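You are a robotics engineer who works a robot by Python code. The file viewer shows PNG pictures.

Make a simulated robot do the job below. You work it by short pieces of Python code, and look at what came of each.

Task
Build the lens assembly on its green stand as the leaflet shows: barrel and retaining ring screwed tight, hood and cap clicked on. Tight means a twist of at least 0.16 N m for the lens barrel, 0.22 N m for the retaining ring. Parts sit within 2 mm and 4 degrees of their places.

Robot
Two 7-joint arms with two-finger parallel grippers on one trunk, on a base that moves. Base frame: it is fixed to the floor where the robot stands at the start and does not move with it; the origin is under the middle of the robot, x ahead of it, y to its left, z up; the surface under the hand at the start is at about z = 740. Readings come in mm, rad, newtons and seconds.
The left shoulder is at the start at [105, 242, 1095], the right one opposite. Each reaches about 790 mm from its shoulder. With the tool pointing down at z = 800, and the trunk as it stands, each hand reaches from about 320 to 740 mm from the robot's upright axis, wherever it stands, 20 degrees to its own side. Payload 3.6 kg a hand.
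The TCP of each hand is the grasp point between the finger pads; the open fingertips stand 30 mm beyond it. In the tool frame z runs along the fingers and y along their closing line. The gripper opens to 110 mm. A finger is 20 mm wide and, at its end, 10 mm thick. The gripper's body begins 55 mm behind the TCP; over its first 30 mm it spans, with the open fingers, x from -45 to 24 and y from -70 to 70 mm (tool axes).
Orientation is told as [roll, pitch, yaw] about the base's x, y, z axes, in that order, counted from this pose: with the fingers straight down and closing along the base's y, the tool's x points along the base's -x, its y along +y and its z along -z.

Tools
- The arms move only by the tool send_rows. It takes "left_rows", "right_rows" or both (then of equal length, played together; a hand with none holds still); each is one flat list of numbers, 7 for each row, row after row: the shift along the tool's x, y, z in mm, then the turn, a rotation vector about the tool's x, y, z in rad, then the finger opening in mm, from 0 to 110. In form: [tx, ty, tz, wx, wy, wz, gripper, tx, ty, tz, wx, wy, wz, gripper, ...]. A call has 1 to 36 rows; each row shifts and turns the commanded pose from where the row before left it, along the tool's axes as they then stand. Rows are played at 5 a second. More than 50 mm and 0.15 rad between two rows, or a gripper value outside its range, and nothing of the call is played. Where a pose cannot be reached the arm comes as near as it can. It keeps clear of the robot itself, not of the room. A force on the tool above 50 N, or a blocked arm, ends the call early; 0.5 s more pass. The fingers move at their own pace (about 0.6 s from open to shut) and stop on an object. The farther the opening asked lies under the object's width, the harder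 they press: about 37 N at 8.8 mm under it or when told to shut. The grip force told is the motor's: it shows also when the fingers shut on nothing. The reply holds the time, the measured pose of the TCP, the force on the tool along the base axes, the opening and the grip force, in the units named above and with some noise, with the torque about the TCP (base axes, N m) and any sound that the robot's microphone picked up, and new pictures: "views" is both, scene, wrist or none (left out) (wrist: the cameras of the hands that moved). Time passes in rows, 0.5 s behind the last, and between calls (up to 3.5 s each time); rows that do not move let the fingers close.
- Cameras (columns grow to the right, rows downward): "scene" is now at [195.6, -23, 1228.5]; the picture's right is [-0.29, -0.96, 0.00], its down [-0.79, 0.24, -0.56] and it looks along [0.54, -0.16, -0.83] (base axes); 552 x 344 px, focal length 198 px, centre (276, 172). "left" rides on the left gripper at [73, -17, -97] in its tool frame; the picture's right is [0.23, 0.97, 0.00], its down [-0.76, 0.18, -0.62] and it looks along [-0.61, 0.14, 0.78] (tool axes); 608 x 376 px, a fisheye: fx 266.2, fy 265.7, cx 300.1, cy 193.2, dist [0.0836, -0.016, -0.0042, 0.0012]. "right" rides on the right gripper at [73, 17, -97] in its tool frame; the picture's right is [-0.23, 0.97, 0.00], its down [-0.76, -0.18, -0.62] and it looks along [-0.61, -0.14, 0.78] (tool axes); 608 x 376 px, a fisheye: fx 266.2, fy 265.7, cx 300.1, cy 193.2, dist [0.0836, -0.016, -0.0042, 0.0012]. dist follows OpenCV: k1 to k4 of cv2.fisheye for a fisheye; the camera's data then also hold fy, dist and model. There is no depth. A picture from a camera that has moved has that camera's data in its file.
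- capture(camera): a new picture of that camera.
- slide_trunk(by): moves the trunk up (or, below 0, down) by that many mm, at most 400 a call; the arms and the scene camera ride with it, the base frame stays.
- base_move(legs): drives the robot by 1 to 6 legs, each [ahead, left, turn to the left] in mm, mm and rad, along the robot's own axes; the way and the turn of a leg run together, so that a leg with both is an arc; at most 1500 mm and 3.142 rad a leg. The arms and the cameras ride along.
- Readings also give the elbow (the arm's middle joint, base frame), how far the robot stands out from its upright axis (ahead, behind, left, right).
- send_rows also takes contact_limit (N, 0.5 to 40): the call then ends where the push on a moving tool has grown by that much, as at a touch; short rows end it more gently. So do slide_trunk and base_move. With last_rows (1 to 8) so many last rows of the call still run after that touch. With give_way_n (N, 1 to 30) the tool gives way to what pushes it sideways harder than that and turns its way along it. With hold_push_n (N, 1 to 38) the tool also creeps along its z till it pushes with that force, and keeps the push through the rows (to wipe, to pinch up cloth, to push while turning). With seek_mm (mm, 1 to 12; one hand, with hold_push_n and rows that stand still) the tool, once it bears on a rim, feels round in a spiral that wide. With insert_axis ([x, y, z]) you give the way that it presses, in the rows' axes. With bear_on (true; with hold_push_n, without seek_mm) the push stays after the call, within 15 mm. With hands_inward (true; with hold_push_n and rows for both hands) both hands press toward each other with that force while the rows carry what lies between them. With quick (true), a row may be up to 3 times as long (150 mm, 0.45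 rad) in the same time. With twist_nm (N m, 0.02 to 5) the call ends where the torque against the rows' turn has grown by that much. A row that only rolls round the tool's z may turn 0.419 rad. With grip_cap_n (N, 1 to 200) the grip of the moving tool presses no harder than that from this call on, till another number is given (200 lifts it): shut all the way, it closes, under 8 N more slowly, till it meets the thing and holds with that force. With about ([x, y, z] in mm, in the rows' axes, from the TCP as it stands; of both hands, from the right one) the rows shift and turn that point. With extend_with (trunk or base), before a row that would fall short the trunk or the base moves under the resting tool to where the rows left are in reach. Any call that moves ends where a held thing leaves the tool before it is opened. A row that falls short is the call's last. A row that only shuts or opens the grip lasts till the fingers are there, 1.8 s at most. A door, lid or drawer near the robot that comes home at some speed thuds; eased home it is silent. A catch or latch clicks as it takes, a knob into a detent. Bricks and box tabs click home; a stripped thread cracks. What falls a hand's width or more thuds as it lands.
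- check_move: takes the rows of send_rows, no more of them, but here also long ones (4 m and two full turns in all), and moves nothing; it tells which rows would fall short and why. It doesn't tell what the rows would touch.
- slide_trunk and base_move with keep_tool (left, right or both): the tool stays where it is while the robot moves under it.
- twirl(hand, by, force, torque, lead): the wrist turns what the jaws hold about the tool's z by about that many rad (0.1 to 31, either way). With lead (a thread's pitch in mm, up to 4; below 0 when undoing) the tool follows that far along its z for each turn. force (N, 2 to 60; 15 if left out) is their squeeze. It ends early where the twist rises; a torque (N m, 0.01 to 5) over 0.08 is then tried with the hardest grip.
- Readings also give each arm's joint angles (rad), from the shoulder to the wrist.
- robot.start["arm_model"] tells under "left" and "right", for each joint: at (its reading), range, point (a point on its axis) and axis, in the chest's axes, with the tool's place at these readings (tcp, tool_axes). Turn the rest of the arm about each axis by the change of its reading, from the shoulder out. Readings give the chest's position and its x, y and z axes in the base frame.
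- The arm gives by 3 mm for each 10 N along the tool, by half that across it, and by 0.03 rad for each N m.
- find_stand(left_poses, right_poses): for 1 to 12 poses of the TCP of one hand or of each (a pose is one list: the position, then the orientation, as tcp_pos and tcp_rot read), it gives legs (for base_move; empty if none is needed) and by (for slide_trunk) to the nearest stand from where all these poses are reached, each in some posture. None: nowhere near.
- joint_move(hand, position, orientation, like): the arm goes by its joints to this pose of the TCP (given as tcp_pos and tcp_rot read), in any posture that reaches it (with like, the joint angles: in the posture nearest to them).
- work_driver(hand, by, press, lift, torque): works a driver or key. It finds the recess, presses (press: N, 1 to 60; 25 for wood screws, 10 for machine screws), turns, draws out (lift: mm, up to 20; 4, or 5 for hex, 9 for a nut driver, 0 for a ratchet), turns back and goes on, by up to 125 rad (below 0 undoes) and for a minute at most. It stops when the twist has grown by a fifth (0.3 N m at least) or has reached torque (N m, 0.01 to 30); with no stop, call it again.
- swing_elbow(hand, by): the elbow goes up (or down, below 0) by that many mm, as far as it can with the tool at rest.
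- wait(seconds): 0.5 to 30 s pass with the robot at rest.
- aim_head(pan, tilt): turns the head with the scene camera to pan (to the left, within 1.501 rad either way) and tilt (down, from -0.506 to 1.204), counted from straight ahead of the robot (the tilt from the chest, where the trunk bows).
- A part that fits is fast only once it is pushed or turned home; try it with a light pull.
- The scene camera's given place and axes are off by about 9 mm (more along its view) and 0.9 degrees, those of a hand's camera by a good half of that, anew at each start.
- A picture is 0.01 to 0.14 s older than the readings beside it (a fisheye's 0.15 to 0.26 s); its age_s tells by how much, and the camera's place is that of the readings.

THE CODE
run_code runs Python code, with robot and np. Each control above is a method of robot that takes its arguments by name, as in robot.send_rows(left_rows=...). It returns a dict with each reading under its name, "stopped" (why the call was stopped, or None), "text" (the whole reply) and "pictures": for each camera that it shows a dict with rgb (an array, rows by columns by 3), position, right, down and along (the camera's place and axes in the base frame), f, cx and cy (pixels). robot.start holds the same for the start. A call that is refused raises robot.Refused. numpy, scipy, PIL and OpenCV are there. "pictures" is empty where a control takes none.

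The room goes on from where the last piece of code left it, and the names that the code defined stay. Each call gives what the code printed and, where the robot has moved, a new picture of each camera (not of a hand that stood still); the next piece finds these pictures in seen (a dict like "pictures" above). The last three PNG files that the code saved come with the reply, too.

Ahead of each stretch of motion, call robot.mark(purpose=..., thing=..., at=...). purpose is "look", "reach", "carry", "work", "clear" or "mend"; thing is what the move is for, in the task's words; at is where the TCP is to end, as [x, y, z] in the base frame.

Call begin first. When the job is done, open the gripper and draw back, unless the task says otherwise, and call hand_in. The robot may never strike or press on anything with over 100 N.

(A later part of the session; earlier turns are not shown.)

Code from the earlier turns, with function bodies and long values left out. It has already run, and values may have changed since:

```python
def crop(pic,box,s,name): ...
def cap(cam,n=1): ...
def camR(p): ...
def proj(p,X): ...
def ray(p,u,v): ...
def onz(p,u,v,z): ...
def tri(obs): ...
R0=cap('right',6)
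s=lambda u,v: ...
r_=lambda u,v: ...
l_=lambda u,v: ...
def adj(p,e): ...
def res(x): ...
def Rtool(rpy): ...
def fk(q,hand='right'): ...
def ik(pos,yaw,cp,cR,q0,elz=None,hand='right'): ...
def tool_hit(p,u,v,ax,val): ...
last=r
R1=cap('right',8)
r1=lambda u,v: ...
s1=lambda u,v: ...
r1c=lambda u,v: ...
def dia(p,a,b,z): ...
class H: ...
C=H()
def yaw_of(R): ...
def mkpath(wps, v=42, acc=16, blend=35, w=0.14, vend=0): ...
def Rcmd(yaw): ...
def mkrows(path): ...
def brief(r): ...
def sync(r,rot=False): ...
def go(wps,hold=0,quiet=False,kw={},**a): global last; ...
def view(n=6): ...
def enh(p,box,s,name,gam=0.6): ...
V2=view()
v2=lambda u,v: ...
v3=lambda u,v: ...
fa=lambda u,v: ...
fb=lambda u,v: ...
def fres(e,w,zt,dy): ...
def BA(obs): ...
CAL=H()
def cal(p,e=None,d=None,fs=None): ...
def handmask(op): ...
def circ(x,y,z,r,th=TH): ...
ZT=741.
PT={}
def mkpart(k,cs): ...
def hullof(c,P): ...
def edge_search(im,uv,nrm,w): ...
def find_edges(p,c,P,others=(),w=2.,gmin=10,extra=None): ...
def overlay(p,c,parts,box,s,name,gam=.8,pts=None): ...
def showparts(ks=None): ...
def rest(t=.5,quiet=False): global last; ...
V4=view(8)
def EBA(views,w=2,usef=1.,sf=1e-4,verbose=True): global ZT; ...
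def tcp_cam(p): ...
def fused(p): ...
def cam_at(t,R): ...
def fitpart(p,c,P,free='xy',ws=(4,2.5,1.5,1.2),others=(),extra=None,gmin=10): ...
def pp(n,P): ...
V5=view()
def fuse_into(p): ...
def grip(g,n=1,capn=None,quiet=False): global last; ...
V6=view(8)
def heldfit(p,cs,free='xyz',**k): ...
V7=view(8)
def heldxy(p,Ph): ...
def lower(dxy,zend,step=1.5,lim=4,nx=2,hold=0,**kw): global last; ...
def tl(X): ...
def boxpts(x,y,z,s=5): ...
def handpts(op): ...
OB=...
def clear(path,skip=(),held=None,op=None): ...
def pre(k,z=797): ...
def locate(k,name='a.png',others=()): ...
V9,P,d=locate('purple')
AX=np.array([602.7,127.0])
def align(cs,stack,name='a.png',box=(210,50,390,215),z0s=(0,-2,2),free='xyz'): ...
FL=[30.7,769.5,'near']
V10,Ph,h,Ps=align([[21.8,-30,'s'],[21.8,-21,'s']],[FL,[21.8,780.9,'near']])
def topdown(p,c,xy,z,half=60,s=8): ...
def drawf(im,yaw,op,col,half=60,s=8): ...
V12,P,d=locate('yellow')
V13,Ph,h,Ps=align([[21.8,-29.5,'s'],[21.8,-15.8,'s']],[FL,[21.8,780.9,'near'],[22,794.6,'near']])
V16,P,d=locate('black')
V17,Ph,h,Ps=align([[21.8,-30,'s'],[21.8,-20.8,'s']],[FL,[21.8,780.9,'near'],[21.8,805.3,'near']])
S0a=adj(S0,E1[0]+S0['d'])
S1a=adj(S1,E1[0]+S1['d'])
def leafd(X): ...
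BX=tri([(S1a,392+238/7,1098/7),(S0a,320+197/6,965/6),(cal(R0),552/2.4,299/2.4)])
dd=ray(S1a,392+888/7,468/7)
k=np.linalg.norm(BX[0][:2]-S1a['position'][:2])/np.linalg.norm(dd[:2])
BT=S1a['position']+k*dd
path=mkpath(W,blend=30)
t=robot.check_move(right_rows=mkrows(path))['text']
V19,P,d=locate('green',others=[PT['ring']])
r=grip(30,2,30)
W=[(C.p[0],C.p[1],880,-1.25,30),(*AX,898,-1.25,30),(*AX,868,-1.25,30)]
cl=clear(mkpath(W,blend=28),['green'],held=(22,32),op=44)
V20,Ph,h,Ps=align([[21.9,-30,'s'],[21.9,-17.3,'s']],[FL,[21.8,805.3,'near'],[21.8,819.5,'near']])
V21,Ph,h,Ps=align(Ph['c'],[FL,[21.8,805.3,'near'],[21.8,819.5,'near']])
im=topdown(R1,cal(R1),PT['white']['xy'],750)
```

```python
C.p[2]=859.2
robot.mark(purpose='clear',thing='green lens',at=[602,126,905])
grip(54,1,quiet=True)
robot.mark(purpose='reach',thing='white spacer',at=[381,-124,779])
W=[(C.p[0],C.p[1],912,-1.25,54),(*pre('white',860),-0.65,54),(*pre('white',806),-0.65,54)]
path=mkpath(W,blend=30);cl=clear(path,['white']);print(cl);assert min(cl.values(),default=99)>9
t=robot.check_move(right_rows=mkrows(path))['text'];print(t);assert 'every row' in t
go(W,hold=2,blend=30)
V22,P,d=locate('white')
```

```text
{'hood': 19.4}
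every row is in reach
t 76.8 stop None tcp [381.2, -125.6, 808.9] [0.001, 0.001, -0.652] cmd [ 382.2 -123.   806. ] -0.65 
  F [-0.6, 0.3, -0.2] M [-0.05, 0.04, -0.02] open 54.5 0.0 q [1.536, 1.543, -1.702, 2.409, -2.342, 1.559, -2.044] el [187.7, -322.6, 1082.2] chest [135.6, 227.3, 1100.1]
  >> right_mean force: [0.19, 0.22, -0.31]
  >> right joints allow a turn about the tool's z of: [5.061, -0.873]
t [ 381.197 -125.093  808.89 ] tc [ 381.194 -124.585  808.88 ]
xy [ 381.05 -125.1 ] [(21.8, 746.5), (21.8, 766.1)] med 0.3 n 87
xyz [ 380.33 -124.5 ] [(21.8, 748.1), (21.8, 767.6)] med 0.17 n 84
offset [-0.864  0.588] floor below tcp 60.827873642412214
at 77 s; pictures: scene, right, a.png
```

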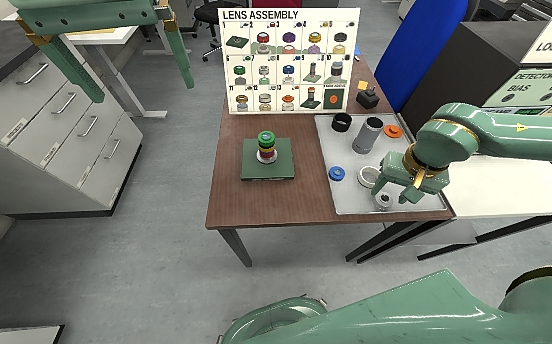

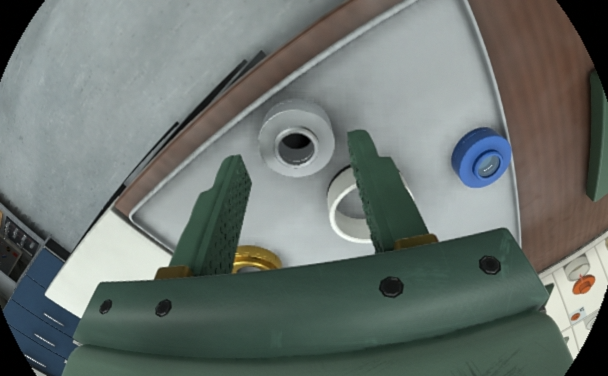

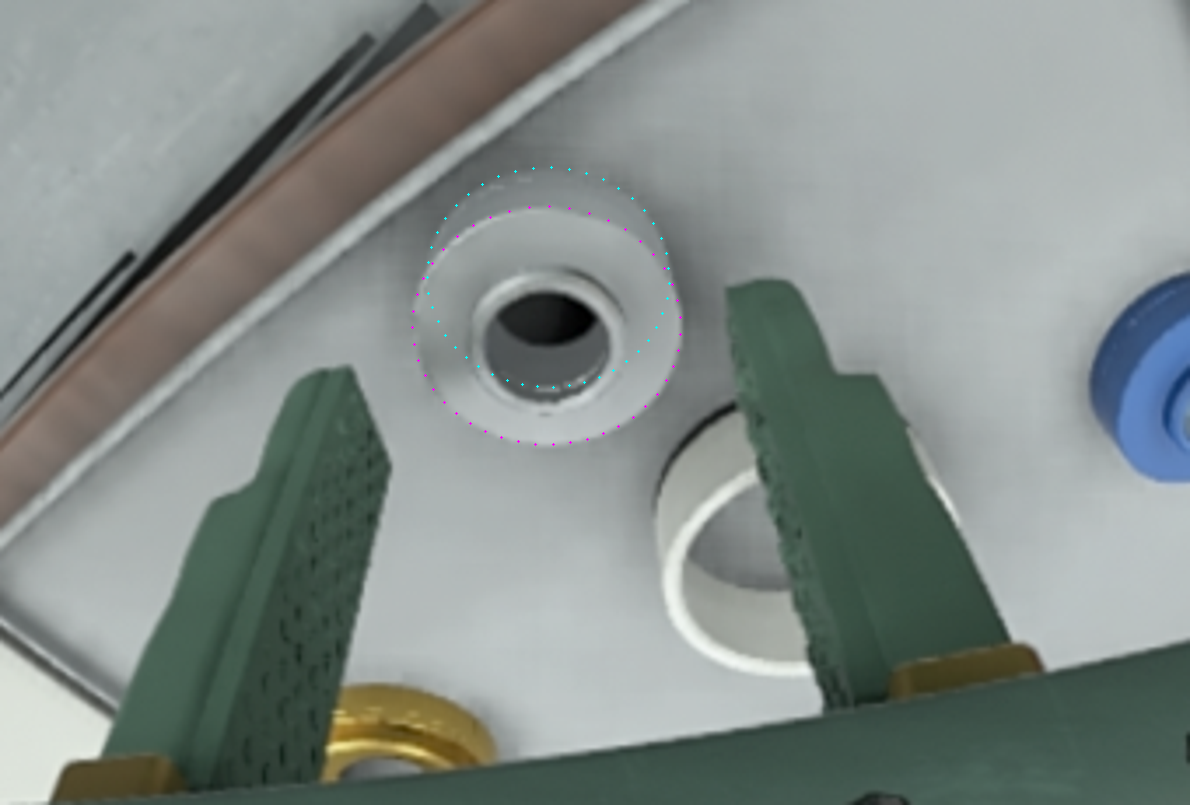

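```python
r=lower([-0.5,0.3],776,step=4.3,lim=3)
assert not r['stopped']
r=grip(30,2,30);assert 39<r['right_opening']<46
robot.mark(purpose='carry',thing='white spacer',at=[602,126,875])
W=[(C.p[0],C.p[1],855,-0.65,30),(602.9,126.3,918,-1.8,30),(602.9,126.3,886,-1.8,30)]
cl=clear(mkpath(W,blend=28),['white'],held=(22,32),op=44);print(cl);assert min(cl.values(),default=99)>8
go(W,hold=2,blend=28);del OB['white']
V23,Ph,h,Ps=align([[21.9,-31.5,'s'],[21.9,-11.9,'s']],[FL,[21.8,805.3,'near'],[21.8,819.5,'near'],[21.8,830,'near']])
```

```text
t 78.6 stop None tcp [380.1, -124.4, 777.2] [-0.001, 0.002, -0.652] cmd [ 381.7 -122.7  776. ] -0.65 
  F [-0.6, 0.0, 0.4] M [0.03, -0.01, 0.02] open 54.5 0.0 q [1.464, 1.506, -1.744, 2.368, -2.393, 1.464, -1.983] el [197.3, -322.0, 1074.3] chest [135.7, 227.2, 1100.0]
  >> right joints allow a turn about the tool's z of: [4.887, -1.047]
t 79.5 stop None tcp [380.3, -124.5, 776.7] [-0.001, 0.002, -0.652] cmd [ 381.7 -122.7  776. ] -0.65 
  F [-0.4, 0.3, -0.4] M [-0.01, 0.02, -0.01] open 43.2 28.7 q [1.463, 1.504, -1.744, 2.365, -2.393, 1.463, -1.983] el [197.3, -322.0, 1074.3] chest [135.7, 227.2, 1100.0]
  >> right_mean force: [0.05, 0.03, -0.03]
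  >> right joints allow a turn about the tool's z of: [4.887, -1.047]
{'hood': 18.0}
t 82.8 stop None tcp [601.6, 125.9, 890.5] [0.0, 0.002, -1.801] cmd [602.9 126.3 886. ] -1.8 
  F [-0.3, 0.3, -1.0] M [0.01, 0.0, -0.01] open 43.2 29.0 q [1.703, 0.433, -1.473, 1.553, -2.32, 1.981, -0.878] el [448.0, -117.7, 1069.4] chest [135.9, 228.2, 1099.8]
  >> right_mean force: [0.01, 0.15, -0.98]
  >> right joints allow a turn about the tool's z of: [4.189, -2.269]
held [0.41 0.07] [(21.9, -30.4), (21.9, -10.8)] med 0.12 n 62
t [601.583 125.944 889.428] tc [601.566 125.988 888.355] held at [601.601 125.578 859.043]
  below [601.66 125.88] [(30.7, 769.5)] med 0.09 n 32
   delta [0.057 0.302]
  below [602.41 125.86] [(21.8, 805.3)] med 0.08 n 29
   delta [0.812 0.285]
  below [602.46 125.66] [(21.8, 819.5)] med 0.14 n 35
   delta [0.855 0.086]
  below [602.63 125.66] [(21.8, 830.0)] med 0.09 n 27
   delta [1.029 0.086]
at 83 s; pictures: scene, right, a.png
```

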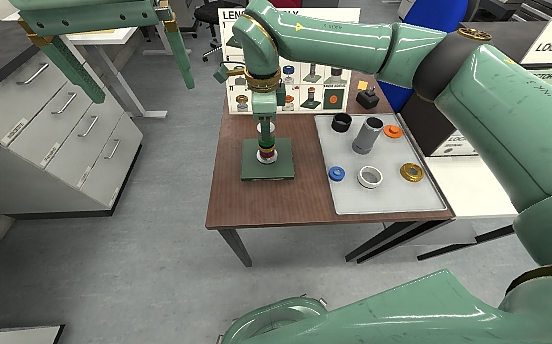

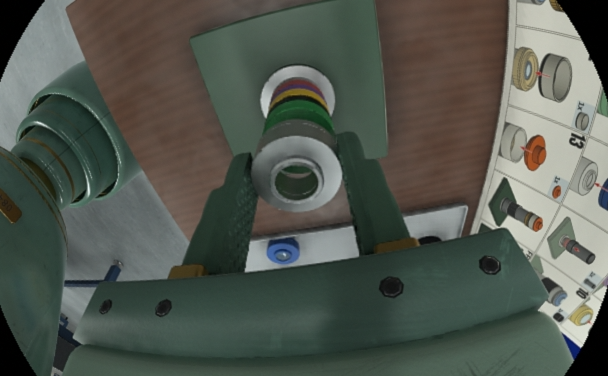

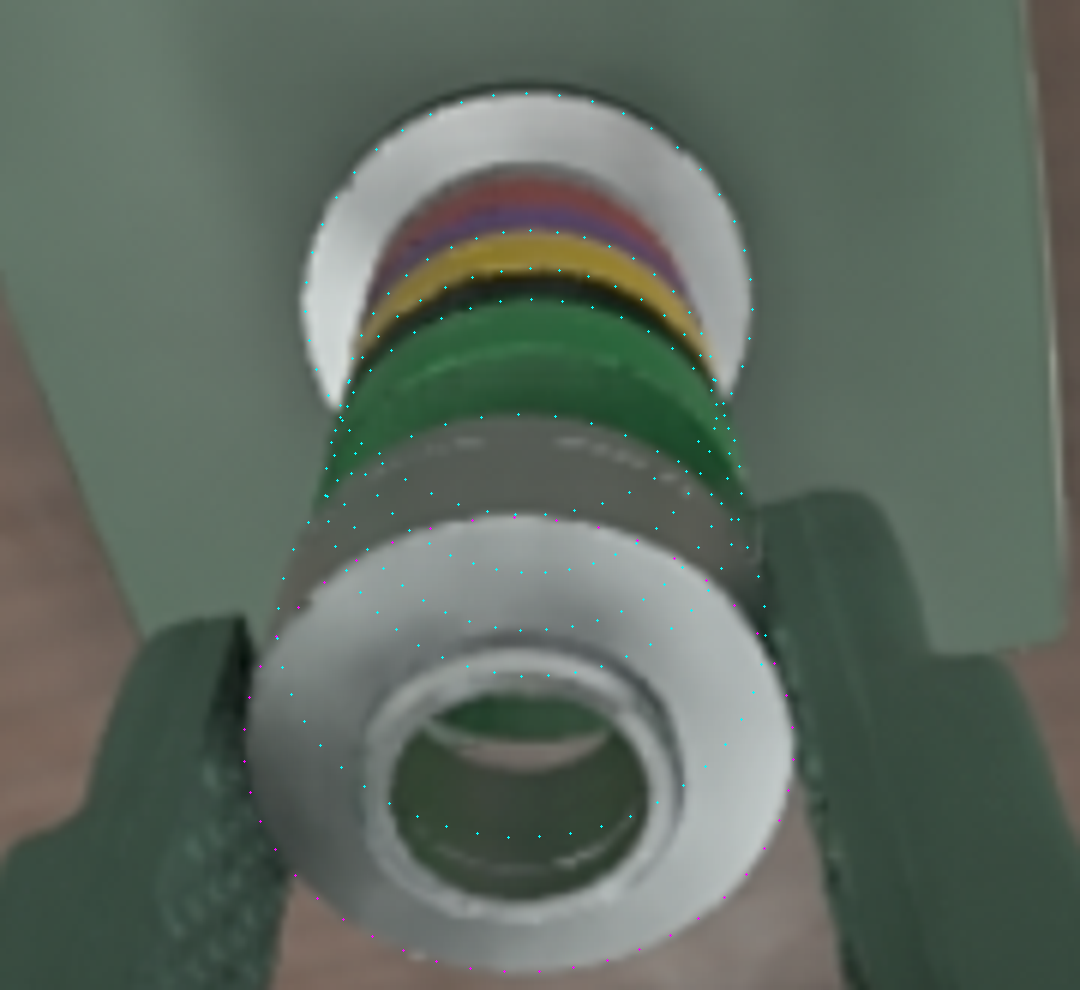

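```python
lower([0.5,0.2],866.5,step=1.6,lim=5,hold=2)
if last['stopped']: rest()
V24,Ph,h,Ps=align(Ph['c'],[FL,[21.8,805.3,'near'],[21.8,819.5,'near'],[21.8,830,'near']])
```

```text
t 85.9 stop stopped in row 13 (right hand): the force on the tool changed by as much as was asked; the commanded pose now lies on the row's line, as far along as the tool got tcp [602.4, 126.0, 874.4] [0.0, 0.002, -1.801] cmd [603.4 126.5 874.4] -1.8 
  F [-0.2, 0.2, -0.3] M [0.02, 0.0, -0.03] open 43.2 29.2 q [1.676, 0.431, -1.482, 1.543, -2.328, 1.95, -0.873] el [444.6, -117.3, 1059.8] chest [135.8, 228.2, 1099.8]
  >> right joints allow a turn about the tool's z of: [4.189, -2.269]
  >> stopped in row 13 (right hand): the force on the tool changed by as much as was asked; the commanded pose now lies on the row's line, as far along as the tool got
t 86.4 stop None tcp [603.7, 125.1, 874.7] [0.0, 0.002, -1.801] cmd [603.4 126.5 874.4] -1.8 
  F [-0.4, -0.1, -0.3] M [-0.01, -0.04, 0.01] open 43.2 29.2 q [1.676, 0.435, -1.482, 1.548, -2.328, 1.95, -0.873] el [444.6, -117.3, 1059.8] chest [135.9, 228.2, 1099.8]
  >> right_mean force: [0.26, 0.32, -0.59]
held [0.05 0.07] [(21.9, -29.9), (21.9, -10.3)] med 0.16 n 62
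t [602.684 124.717 874.505] tc [601.669 124.334 874.31 ] held at [602.78  124.724 844.564]
  below [601.27 125.72] [(30.7, 769.5)] med 0.06 n 33
   delta [-1.515  0.994]
  below [602.11 125.47] [(21.8, 805.3)] med 0.08 n 31
   delta [-0.666  0.742]
  below [602.16 124.97] [(21.8, 819.5)] med 0.19 n 35
   delta [-0.619  0.245]
  below [602.72 124.73] [(21.8, 830.0)] med 0.05 n 26
   delta [-0.055  0.011]
at 86 s; pictures: scene, right, a.png
```

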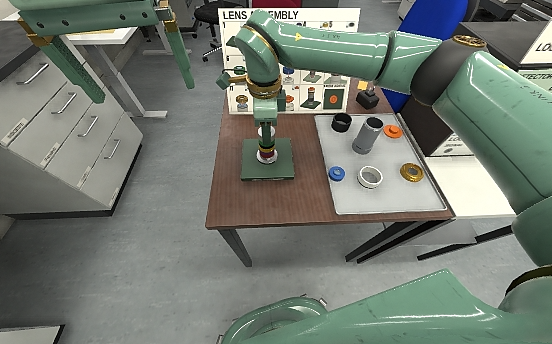

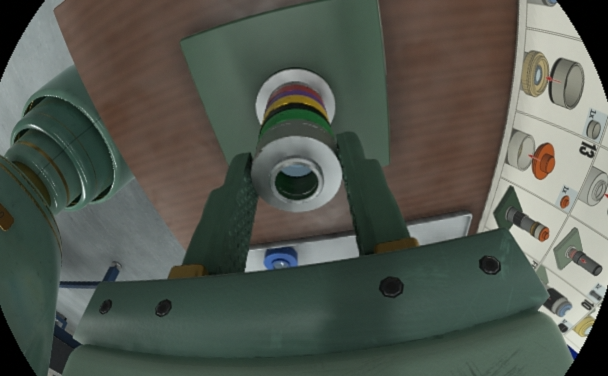

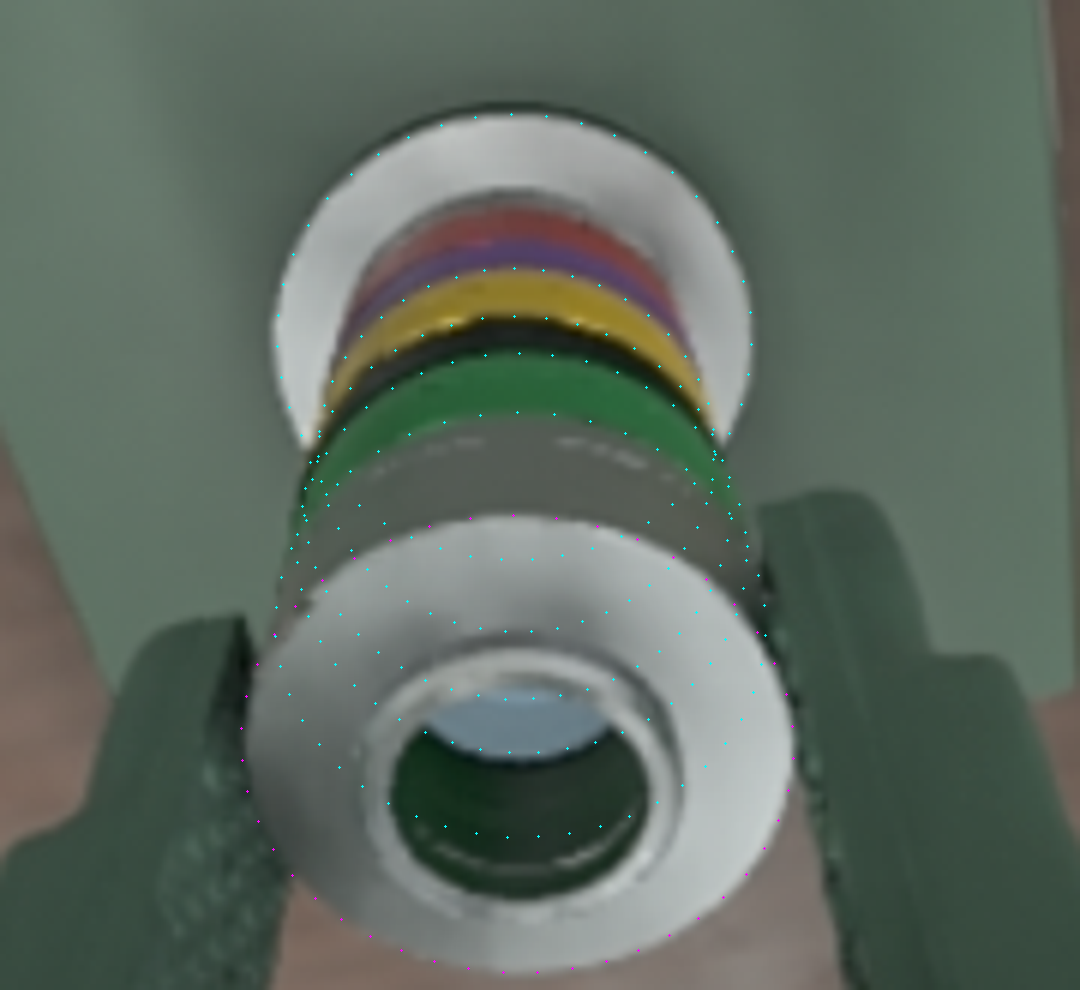

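```python
C.p[2]=872.5
lower([-1.7,0.8],872.4,step=0.05,lim=None,hold=3)
V25,Ph,h,Ps=align(Ph['c'],[FL,[21.8,780.9,'near'],[21.8,805.3,'near'],[21.8,819.5,'near'],[21.8,830,'near']])
```

```text
t 87.6 stop None tcp [601.8, 125.4, 874.6] [0.0, 0.002, -1.801] cmd [601.7 127.3 872.4] -1.8 
  F [-0.3, 0.1, -0.5] M [-0.03, 0.0, 0.0] open 43.2 29.1 q [1.676, 0.435, -1.482, 1.555, -2.328, 1.951, -0.866] el [443.8, -116.2, 1059.9] chest [135.9, 228.2, 1099.8]
  >> right_mean force: [0.23, -0.08, -0.57]
  >> right joints allow a turn about the tool's z of: [4.189, -2.269]
held [ 0.52 -0.02] [(21.9, -30.4), (21.9, -10.8)] med 0.15 n 62
t [600.779 125.199 874.427] tc [599.758 124.998 874.255] held at [600.662 124.75  843.988]
  below [601.58 125.35] [(30.7, 769.5)] med 0.09 n 32
   delta [0.918 0.604]
  below [602.96 127.47] [(21.8, 780.9)] med 0.12 n 25
   delta [2.302 2.722]
  below [602.27 125.01] [(21.8, 805.3)] med 0.09 n 31
   delta [1.607 0.259]
  below [601.85 124.6 ] [(21.8, 819.5)] med 0.12 n 35
   delta [ 1.187 -0.147]
  below [603.4  127.61] [(21.8, 830.0)] med 0.37 n 31
   delta [2.742 2.856]
at 88 s; pictures: scene, a.png
```

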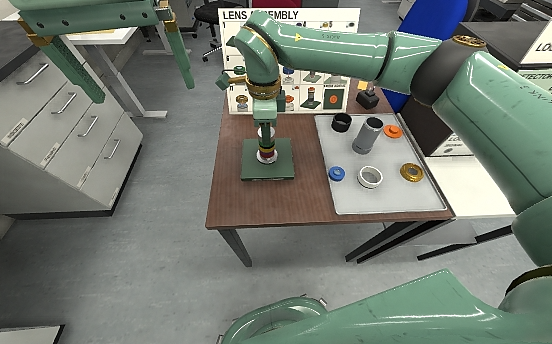

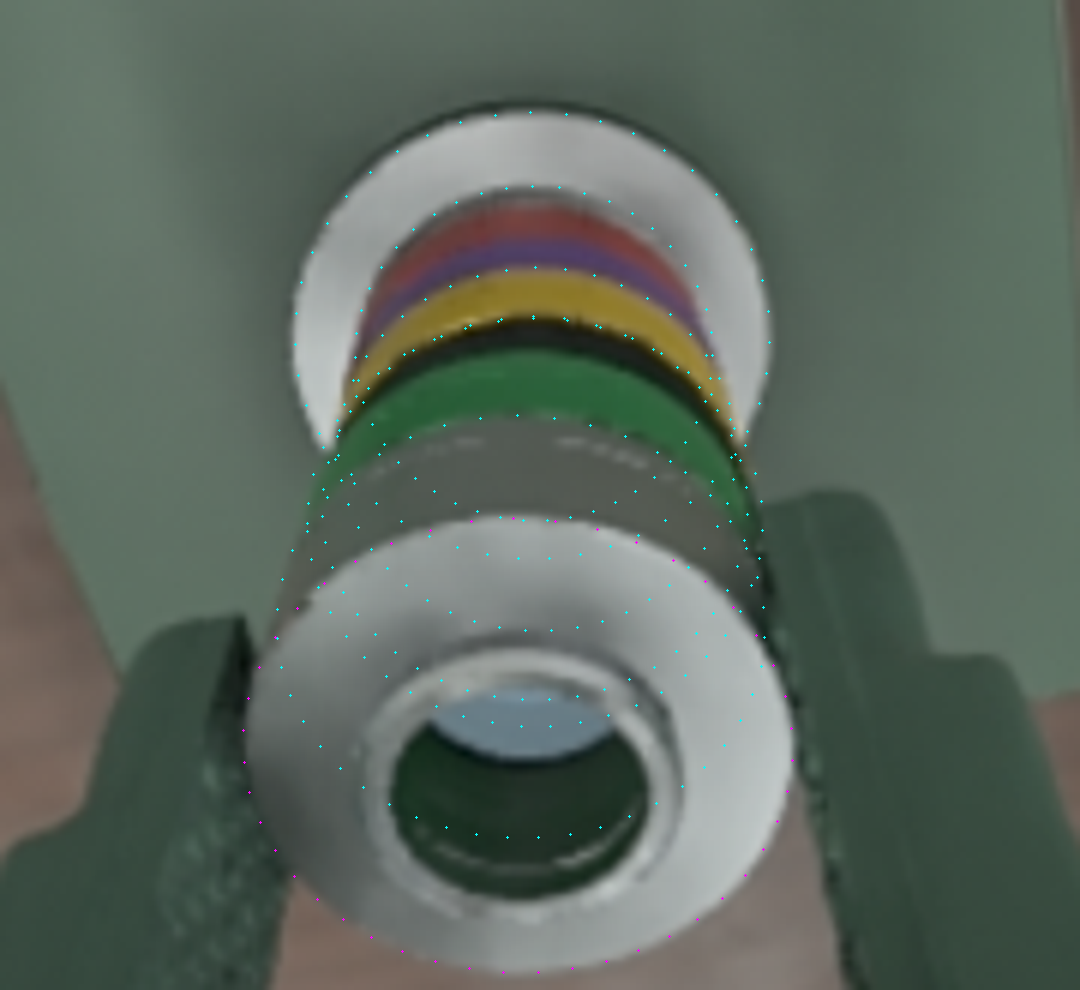

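```python
robot.mark(purpose='clear',thing='white spacer',at=[601,126,925])
grip(55,1,quiet=True)
robot.mark(purpose='reach',thing='blue lens',at=[491.5,-48.3,777])
W=[(C.p[0],C.p[1],932,-1.8,55),(*pre('blue',880),-1.8,55),(*pre('blue',798),-1.8,55)]
OB['stack']=(PT['mount']['xy'],23,869)
path=mkpath(W,blend=28);cl=clear(path,['blue']);print(cl);assert min(cl.values(),default=99)>3
go(W,hold=2,blend=28)
V26,P,d=locate('blue')
```

```text
{'stack': 4.5}
t 91.1 stop None tcp [490.7, -48.6, 798.9] [-0.002, 0.002, -1.801] cmd [492.9 -47.2 798. ] -1.8 
  F [-0.1, 0.0, 0.3] M [-0.02, 0.01, 0.02] open 55.1 0.0 q [1.468, 1.075, -1.531, 2.077, -2.36, 1.709, -0.845] el [317.0, -274.2, 1038.2] chest [135.7, 228.1, 1099.8]
  >> right_mean force: [0.33, -0.26, -0.14]
  >> right joints allow a turn about the tool's z of: [4.189, -2.269]
t [490.367 -47.857 799.045] tc [490.034 -47.114 799.19 ]
xy [491.   -48.32] [(21.9, 746.5), (21.9, 759.9)] med 0.13 n 88
xyz [491.08 -48.18] [(21.9, 746.8), (21.9, 760.2)] med 0.11 n 86
offset [ 0.712 -0.327] floor below tcp 52.226793213967994
at 91 s; pictures: scene, right, a.png
```

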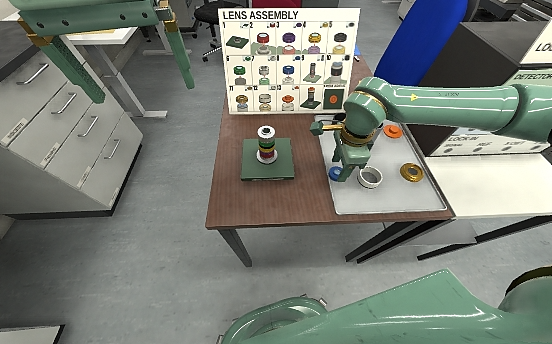

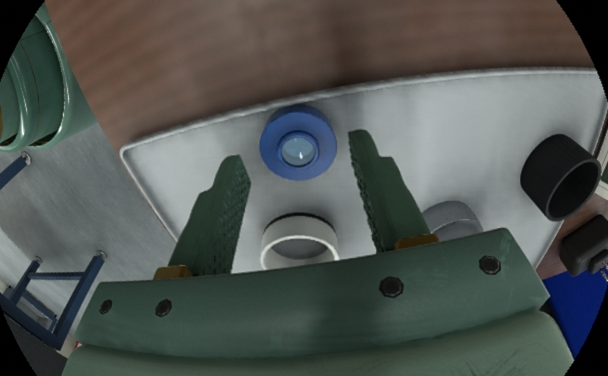

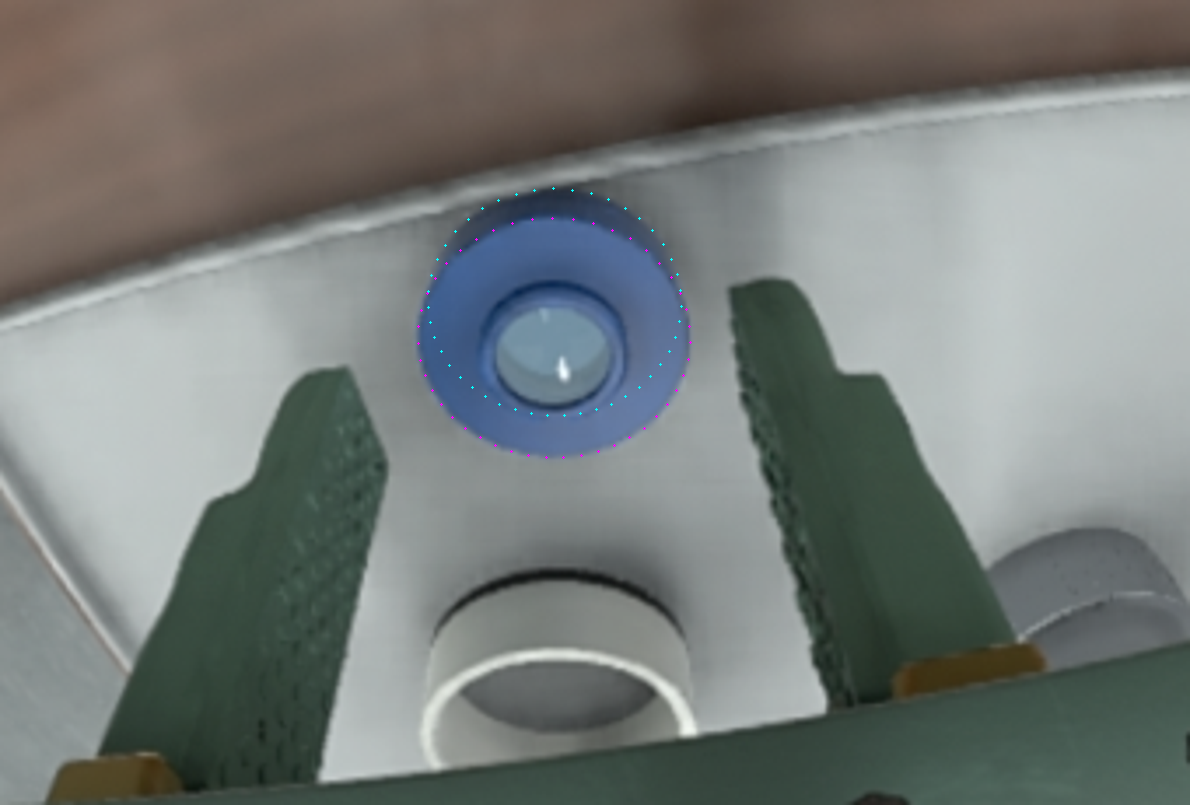

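```python
r=lower(d*0.8,776,step=4.4,lim=3)
assert not r['stopped']
r=grip(30,2,30);assert 39<r['right_opening']<46
robot.mark(purpose='carry',thing='blue lens',at=[601.5,126,894])
W=[(C.p[0],C.p[1],870,-1.7,30),(575,84,930,-0.7,30),(602.3,126.7,930,-0.5,30),(602.3,126.7,903,-0.5,30)]
cl=clear(mkpath(W,blend=28),['blue'],held=(22,30),op=44);print(cl);assert min(cl.values(),default=99)>3
go(W,hold=2,blend=28);del OB['blue']
def align(cs,stack,name='a.png',box=(210,40,390,215),z0s=(0,-2,2),free='xyz'):
    V=view(8);fuse_into(V);best=None
    for dz in z0s:
        Ph,ch=heldfit(V,[[r,z+dz,k] for r,z,k in cs],free,ws=(3,2,1.2),gmin=6)
        sc=Ph['med']/Ph['n']
        if best is None or sc<best[0]: best=(sc,Ph,V['held'])
    _,Ph,V['held']=best;pp('held',Ph);h=heldxy(V,Ph);print('t',V['t'],'tc',V['tc'],'held at',h)
    c=cam_at(V['t'],V['R']);Ps=[];xy=PT['mount']['xy']
    for i,cj in enumerate(stack):
        try:
            Pm=fitpart(V,c,{'xy':xy,'c':[cj]},'xy',extra=V['held'],ws=(2.5,1.5,1.2) if i==0 else (1.7,1.5,1.2));pp('  below',Pm);print('   delta',Pm['xy']-h[:2]);Ps.append(Pm);xy=Pm['xy']
        except Exception as e: print('no fit',cj)
    Hw={'xy':h[:2],'c':[[r,z+V['t'][2],k] for r,z,k in Ph['c']]}
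    overlay(V,c,Ps+[Hw],box,6,name);return V,Ph,h,Ps
ST=[FL,[21.8,805.3,'near'],[21.8,819.5,'near'],[21.8,830,'near'],[21.8,844,'near']]
V27,Ph,h,Ps=align([[21.9,-30,'s'],[21.9,-16.6,'s']],ST)
```

```text
t 92.5 stop None tcp [492.6, -49.3, 777.5] [0.0, 0.002, -1.799] cmd [493.5 -47.4 776. ] -1.8 
  F [-0.3, -0.5, 0.7] M [-0.01, 0.01, -0.02] open 55.1 0.0 q [1.421, 1.058, -1.543, 2.042, -2.382, 1.656, -0.831] el [318.1, -268.3, 1028.7] chest [135.8, 228.1, 1099.8]
  >> right joints allow a turn about the tool's z of: [4.189, -2.269]
t 93.5 stop None tcp [492.9, -49.3, 777.8] [-0.002, 0.002, -1.799] cmd [493.5 -47.4 776. ] -1.8 
  F [0.3, 0.0, 0.6] M [0.01, 0.01, -0.01] open 43.2 28.2 q [1.422, 1.056, -1.541, 2.04, -2.381, 1.656, -0.833] el [321.6, -271.1, 1029.7] chest [135.7, 228.1, 1099.9]
  >> right_mean force: [0.07, -0.44, 0.52]
  >> right joints allow a turn about the tool's z of: [4.189, -2.269]
{'hood': 39.4, 'stack': 4.0}
t 96.8 stop None tcp [601.0, 125.6, 902.9] [0.002, 0.002, -0.504] cmd [602.3 126.7 903. ] -0.5 
  F [0.8, 0.2, -0.1] M [-0.03, 0.01, 0.0] open 43.2 27.9 q [1.848, 0.442, -1.635, 1.56, -2.114, 1.84, -2.105] el [448.8, -120.3, 1106.1] chest [135.9, 228.2, 1099.8]
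  >> right_mean force: [0.11, 0.31, -0.34]
  >> right joints allow a turn about the tool's z of: [5.411, -0.873]
held [1.2  0.17] [(21.9, -30.6), (21.9, -17.2)] med 0.11 n 64
t [600.914 125.713 903.324] tc [600.828 125.825 903.747] held at [602.045 125.403 872.709]
  below [600.43 126.96] [(30.7, 769.5)] med 0.06 n 32
   delta [-1.615  1.556]
  below [600.96 126.7 ] [(21.8, 805.3)] med 0.11 n 31
   delta [-1.083  1.293]
  below [600.63 126.4 ] [(21.8, 819.5)] med 0.08 n 36
   delta [-1.411  0.997]
  below [599.82 126.9 ] [(21.8, 830.0)] med 0.13 n 21
   delta [-2.226  1.498]
  below [599.77 126.92] [(21.8, 844.0)] med 0.12 n 19
   delta [-2.272  1.519]
at 97 s; pictures: scene, right, a.png
```

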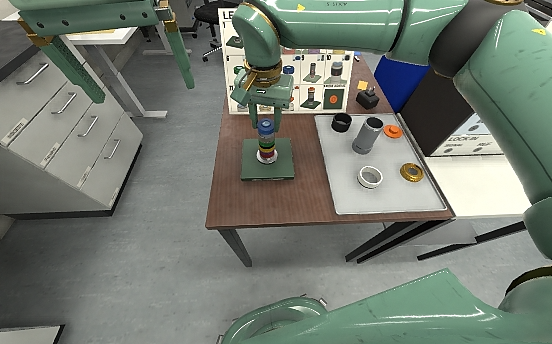

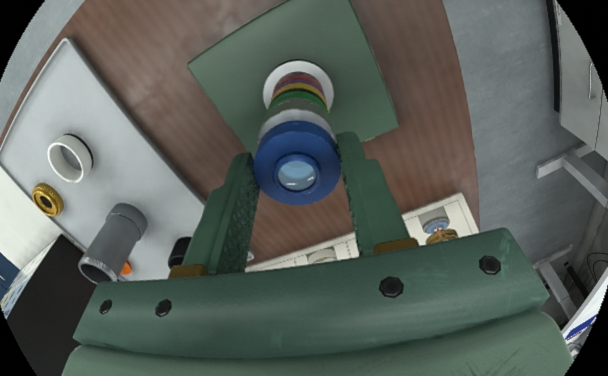

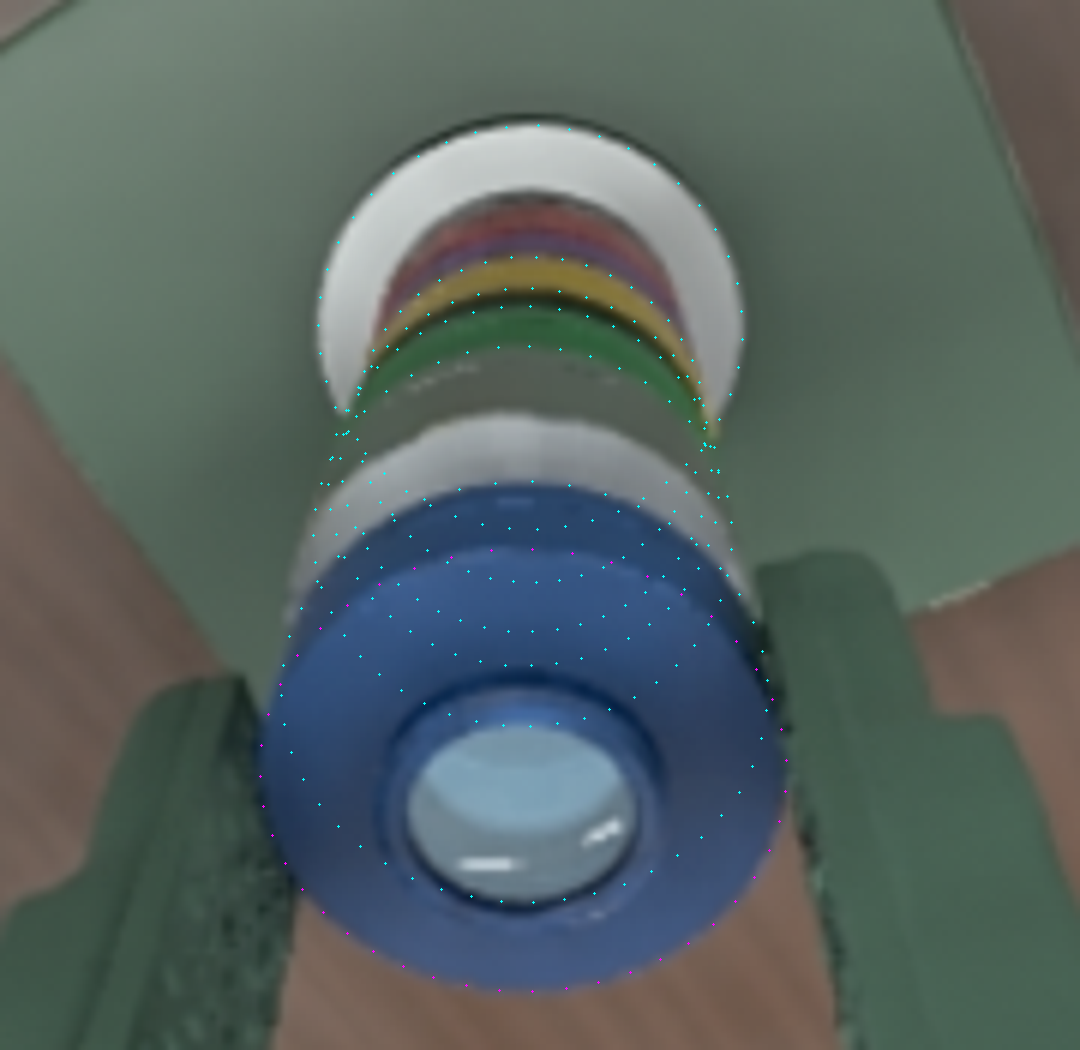

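```python
Pm=fitpart(V27,cam_at(V27['t'],V27['R']),{'xy':Ps[-1]['xy'],'c':[[21.8,864,'near']]},'xy',extra=V27['held'],ws=(2.5,1.5,1.2));pp('white top',Pm)
dd=(Pm['xy']*2+Ps[0]['xy'])/3-h[:2];print(dd);assert np.linalg.norm(dd-[-2,1.3])<1
lower(dd,890,step=1.3,lim=5,hold=2,nx=1)
if last['stopped']: rest()
V28,Ph,h,Ps=align(Ph['c'],ST)
```

```text
white top [599.56 126.88] [(21.8, 864.0)] med 0.12 n 33
[-2.197  1.5  ]
t 99.6 stop stopped in row 11 (right hand): the force on the tool changed by as much as was asked; the commanded pose now lies on the row's line, as far along as the tool got tcp [598.6, 127.1, 894.4] [0.002, 0.002, -0.504] cmd [600.1 128.2 894.4] -0.5 
  F [0.2, 0.4, -0.2] M [-0.02, -0.03, -0.02] open 43.2 27.9 q [1.813, 0.438, -1.618, 1.564, -2.147, 1.843, -2.098] el [447.8, -122.7, 1096.4] chest [135.8, 229.4, 1101.8]
  >> right joints allow a turn about the tool's z of: [5.411, -0.873]
  >> stopped in row 11 (right hand): the force on the tool changed by as much as was asked; the commanded pose now lies on the row's line, as far along as the tool got
t 100.1 stop None tcp [598.8, 127.0, 894.4] [0.002, 0.002, -0.504] cmd [600.1 128.2 894.4] -0.5 
  F [0.5, -0.2, -1.2] M [-0.03, -0.01, 0.03] open 43.2 27.7 q [1.813, 0.44, -1.618, 1.564, -2.147, 1.843, -2.098] el [447.8, -122.7, 1096.4] chest [135.9, 229.4, 1101.9]
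  >> right_mean force: [0.01, -0.21, -0.41]
held [1.51 0.11] [(21.9, -31.0), (21.9, -17.6)] med 0.09 n 64
t [598.941 127.2   894.183] tc [599.082 127.4   893.966] held at [600.3   126.697 863.206]
  below [600.13 126.59] [(30.7, 769.5)] med 0.1 n 33
   delta [-0.172 -0.111]
  below [600.74 126.32] [(21.8, 805.3)] med 0.12 n 30
   delta [ 0.441 -0.374]
  below [600.42 126.13] [(21.8, 819.5)] med 0.13 n 37
   delta [ 0.123 -0.563]
  below [599.77 126.76] [(21.8, 830.0)] med 0.08 n 24
   delta [-0.532  0.066]
  below [599.49 127.07] [(21.8, 844.0)] med 0.12 n 19
   delta [-0.81  0.37]
at 100 s; pictures: scene, right, a.png
```

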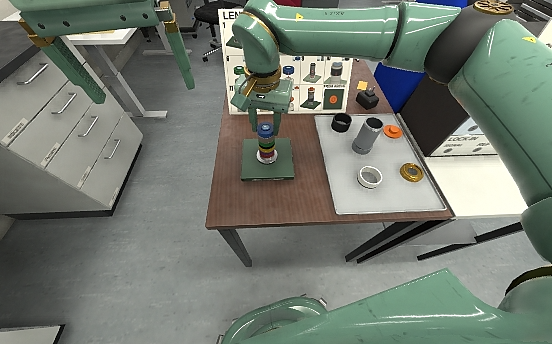

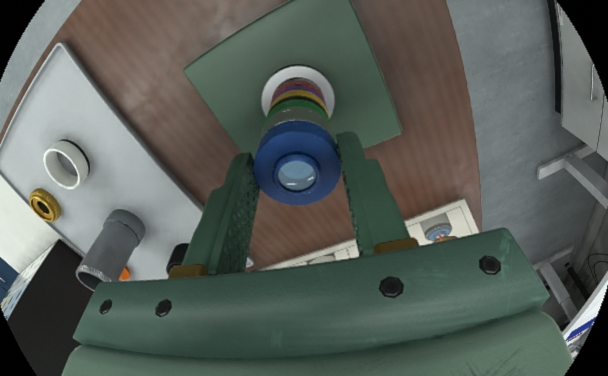

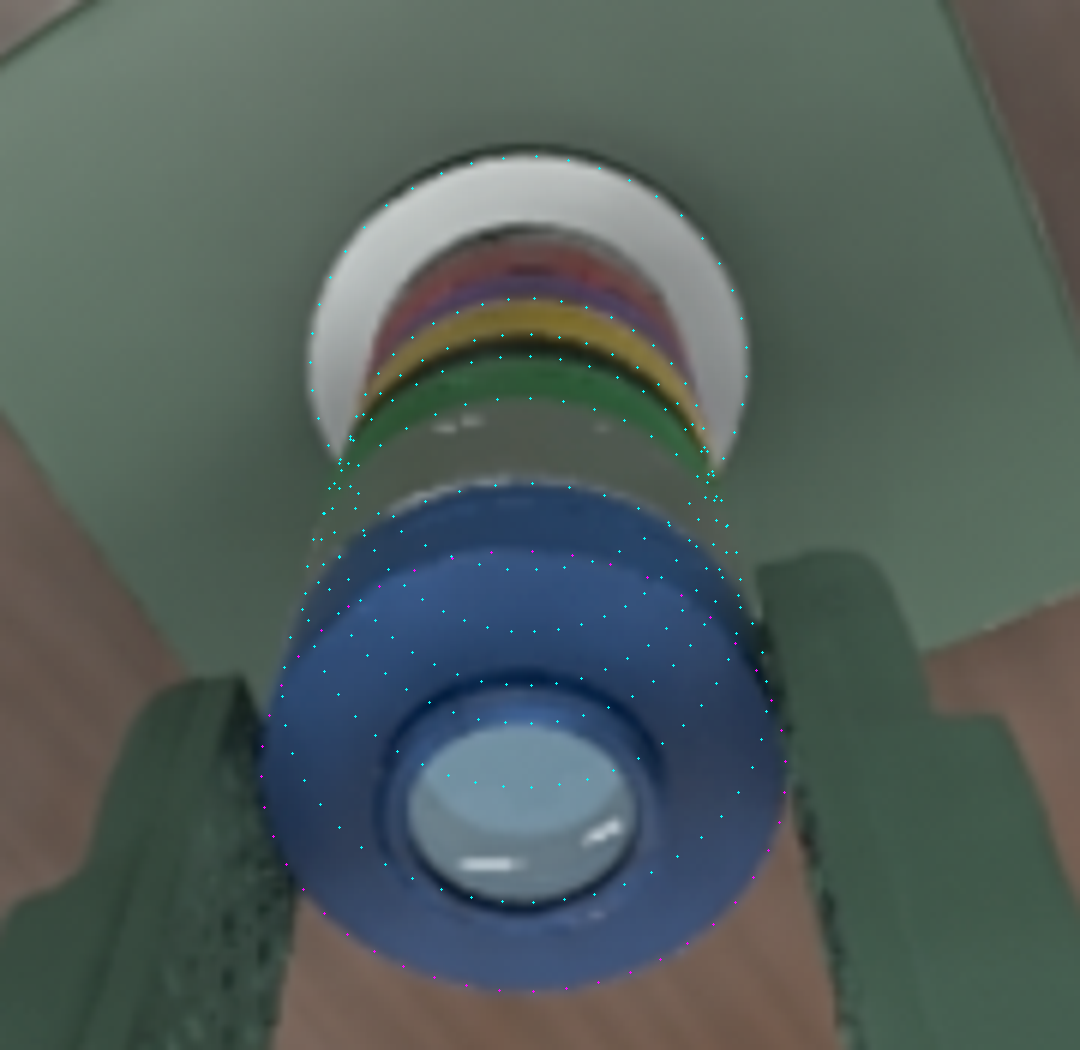

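```python
c=cam_at(V16['t'],V16['R'])
PH=fitpart(V16,c,{'xy':np.array([451.5,-129.]),'c':[[30,ZT,'s'],[30,769,'s'],[26.5,769,'f']]},'xyrh',ws=(2.5,2,1.2));pp('hood',PH)
PT['hood']={'xy':PH['xy'],'c':[[30,ZT,'s'],[30.,PH['c'][1][1],'s'],PH['c'][2]]}
PT['mount']['c'][0][2]='near';PT['mount']['c'][1][2]='n'
PT['barrel']['c']=[[29,ZT,'s'],[29,767,'s'],[25,850,'s'],[22.3,849.8,'f']]
V9['parts']=['purple','hood','black','white','orange','barrel'];V12['parts']=['yellow','blue','hood'];V16['parts']=['black','white','hood','gold','barrel'];V19['parts']=['green','ring','barrel']
V22['parts']=['white','blue','hood'];V26['parts']=['blue','hood','ring'];V13['parts']=['mount','blue','hood','black','white'];V27['parts']=V28['parts']=['mount','hood','gold','barrel']
for V in (V7,V10,V17,V20,V23): V['parts']=['mount']
R0['parts']=[k for k in PT];R1['parts']=V2['parts']=V4['parts']=[k for k in PT if k!='mount']
CV=[R0,R1,V2,V4,V5,V6,V7,V9,V10,V12,V13,V16,V17,V19,V20,V22,V23,V26,V27,V28]
e_old=CAL.e.copy()
import time;t0=time.time()
EBA(CV,2.5);EBA(CV,1.3);showparts();print(time.time()-t0)
print(np.array([p['d']*[1,1,1,1e3,1e3,1e3] for p in CV]).round(1))
overlay(V19,cal(V19),[PT['barrel'],PT['ring']],(0,0,440,250),3.3,'a.png');overlay(V16,cal(V16),[PT[k] for k in V16['parts']],(290,0,608,320),4,'b.png');
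```

```text
hood [ 451.82 -129.37] [(28.8, 745.2), (29.7, 770.1), (26.3, 769.3)] med 0.08 n 175
e [ 2.186  0.654  5.105  7.557  0.619 -3.421] sd [0.111 0.746 0.929 0.573 0.584 0.653] fs 1.0 fg [ 9.535 27.702  0.963] ZT 746.4 1.2 med [0.12, 0.14, 0.13, 0.12, 0.13, 0.07, 0.13, 0.17, 0.15, 0.18, 0.24, 0.12, 0.08, 0.12, 0.09, 0.15, 0.1, 0.15, 0.17, 0.16] cost 1417
cam in tool [ 69.43   18.184 -92.847]
e [ 2.172  0.853  4.967  7.974  0.668 -3.768] sd [0.11  0.745 0.928 0.55  0.571 0.65 ] fs 1.0 fg [ 9.537 27.451  0.942] ZT 746.5 1.2 med [0.11, 0.14, 0.13, 0.1, 0.12, 0.07, 0.14, 0.13, 0.14, 0.13, 0.19, 0.11, 0.08, 0.13, 0.1, 0.12, 0.08, 0.14, 0.11, 0.13] cost 753
cam in tool [ 69.366  18.154 -93.078]
red [609.7 -89.4] [(21.8, 746.5), (21.8, 759.8)]
yellow [407.4 -41.2] [(21.7, 746.5), (21.7, 760.0)]
blue [491.1 -49. ] [(21.9, 746.5), (21.9, 759.9)]
green [ 650.3 -211.6] [(21.9, 746.5), (21.9, 759.5)]
purple [ 525.1 -245.2] [(21.9, 746.5), (21.9, 756.2)]
black [ 366.4 -201. ] [(21.7, 746.5), (21.7, 755.9)]
white [ 380.6 -124.8] [(21.8, 746.5), (21.8, 766.1)]
barrel [ 563.9 -171.9] [(28.9, 746.5), (28.9, 769.0), (25.6, 849.7), (22.3, 849.9)]
hood [ 452.  -129.8] [(29.4, 746.5), (29.4, 770.5), (26.3, 769.4)]
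ring [ 668.8 -150.9] [(29.7, 746.5), (29.7, 781.6)]
gold [ 435.  -259.9] [(29.6, 746.5), (29.6, 758.0)]
orange [ 592.3 -305. ] [(29.5, 750.4), (29.5, 754.9)]
mount [601.1 126. ] [(30.8, 769.0), (14.8, 784.5)]
25.512097358703613
[[-0.1 -0.9  0.2 -2.1 -1.5  0.6]
 [-2.3  0.8 -0.5  1.9  0.2  4.1]
 [-0.2  0.  -0.5 -1.3 -0.   1.8]
 [-0.  -0.  -0.2 -0.4  1.   0.9]
 [-0.5 -0.1 -0.1  0.  -1.4 -0.7]
 [-0.2 -0.2 -0.1  0.3 -0.2 -0.1]
 [ 0.  -0.1  0.   0.1  0.1  0. ]
 [-0.9  0.5  0.5  0.5 -0.7 -1. ]
 [ 0.5  0.1  0.1 -0.2  0.7  0.2]
 [-0.7  1.1  0.1 -1.  -0.1 -0.6]
 [ 0.2 -0.2  0.4  1.6  0.6 -0.5]
 [ 0.1  0.4 -0.3  0.4 -0.   0.5]
 [-0.2 -0.2 -0.1  0.4 -0.4 -0.1]
 [ 0.6 -0.6 -0.7 -0.8 -0.8  0.3]
 [ 0.2 -0.2 -0.1  0.4  0.3  0.1]
 [ 0.1 -0.7  0.3  0.6  0.2 -1.6]
 [-0.3 -0.3 -0.1  0.7 -0.6 -0.2]
 [ 0.5  0.1  0.1 -0.9 -0.1  0.6]
 [-0.1  0.4 -0.  -0.7 -0.2 -0.1]
 [ 0.2  0.2  0.4 -0.4  0.1  0.6]]
at 100 s; pictures: a.png, b.png
```

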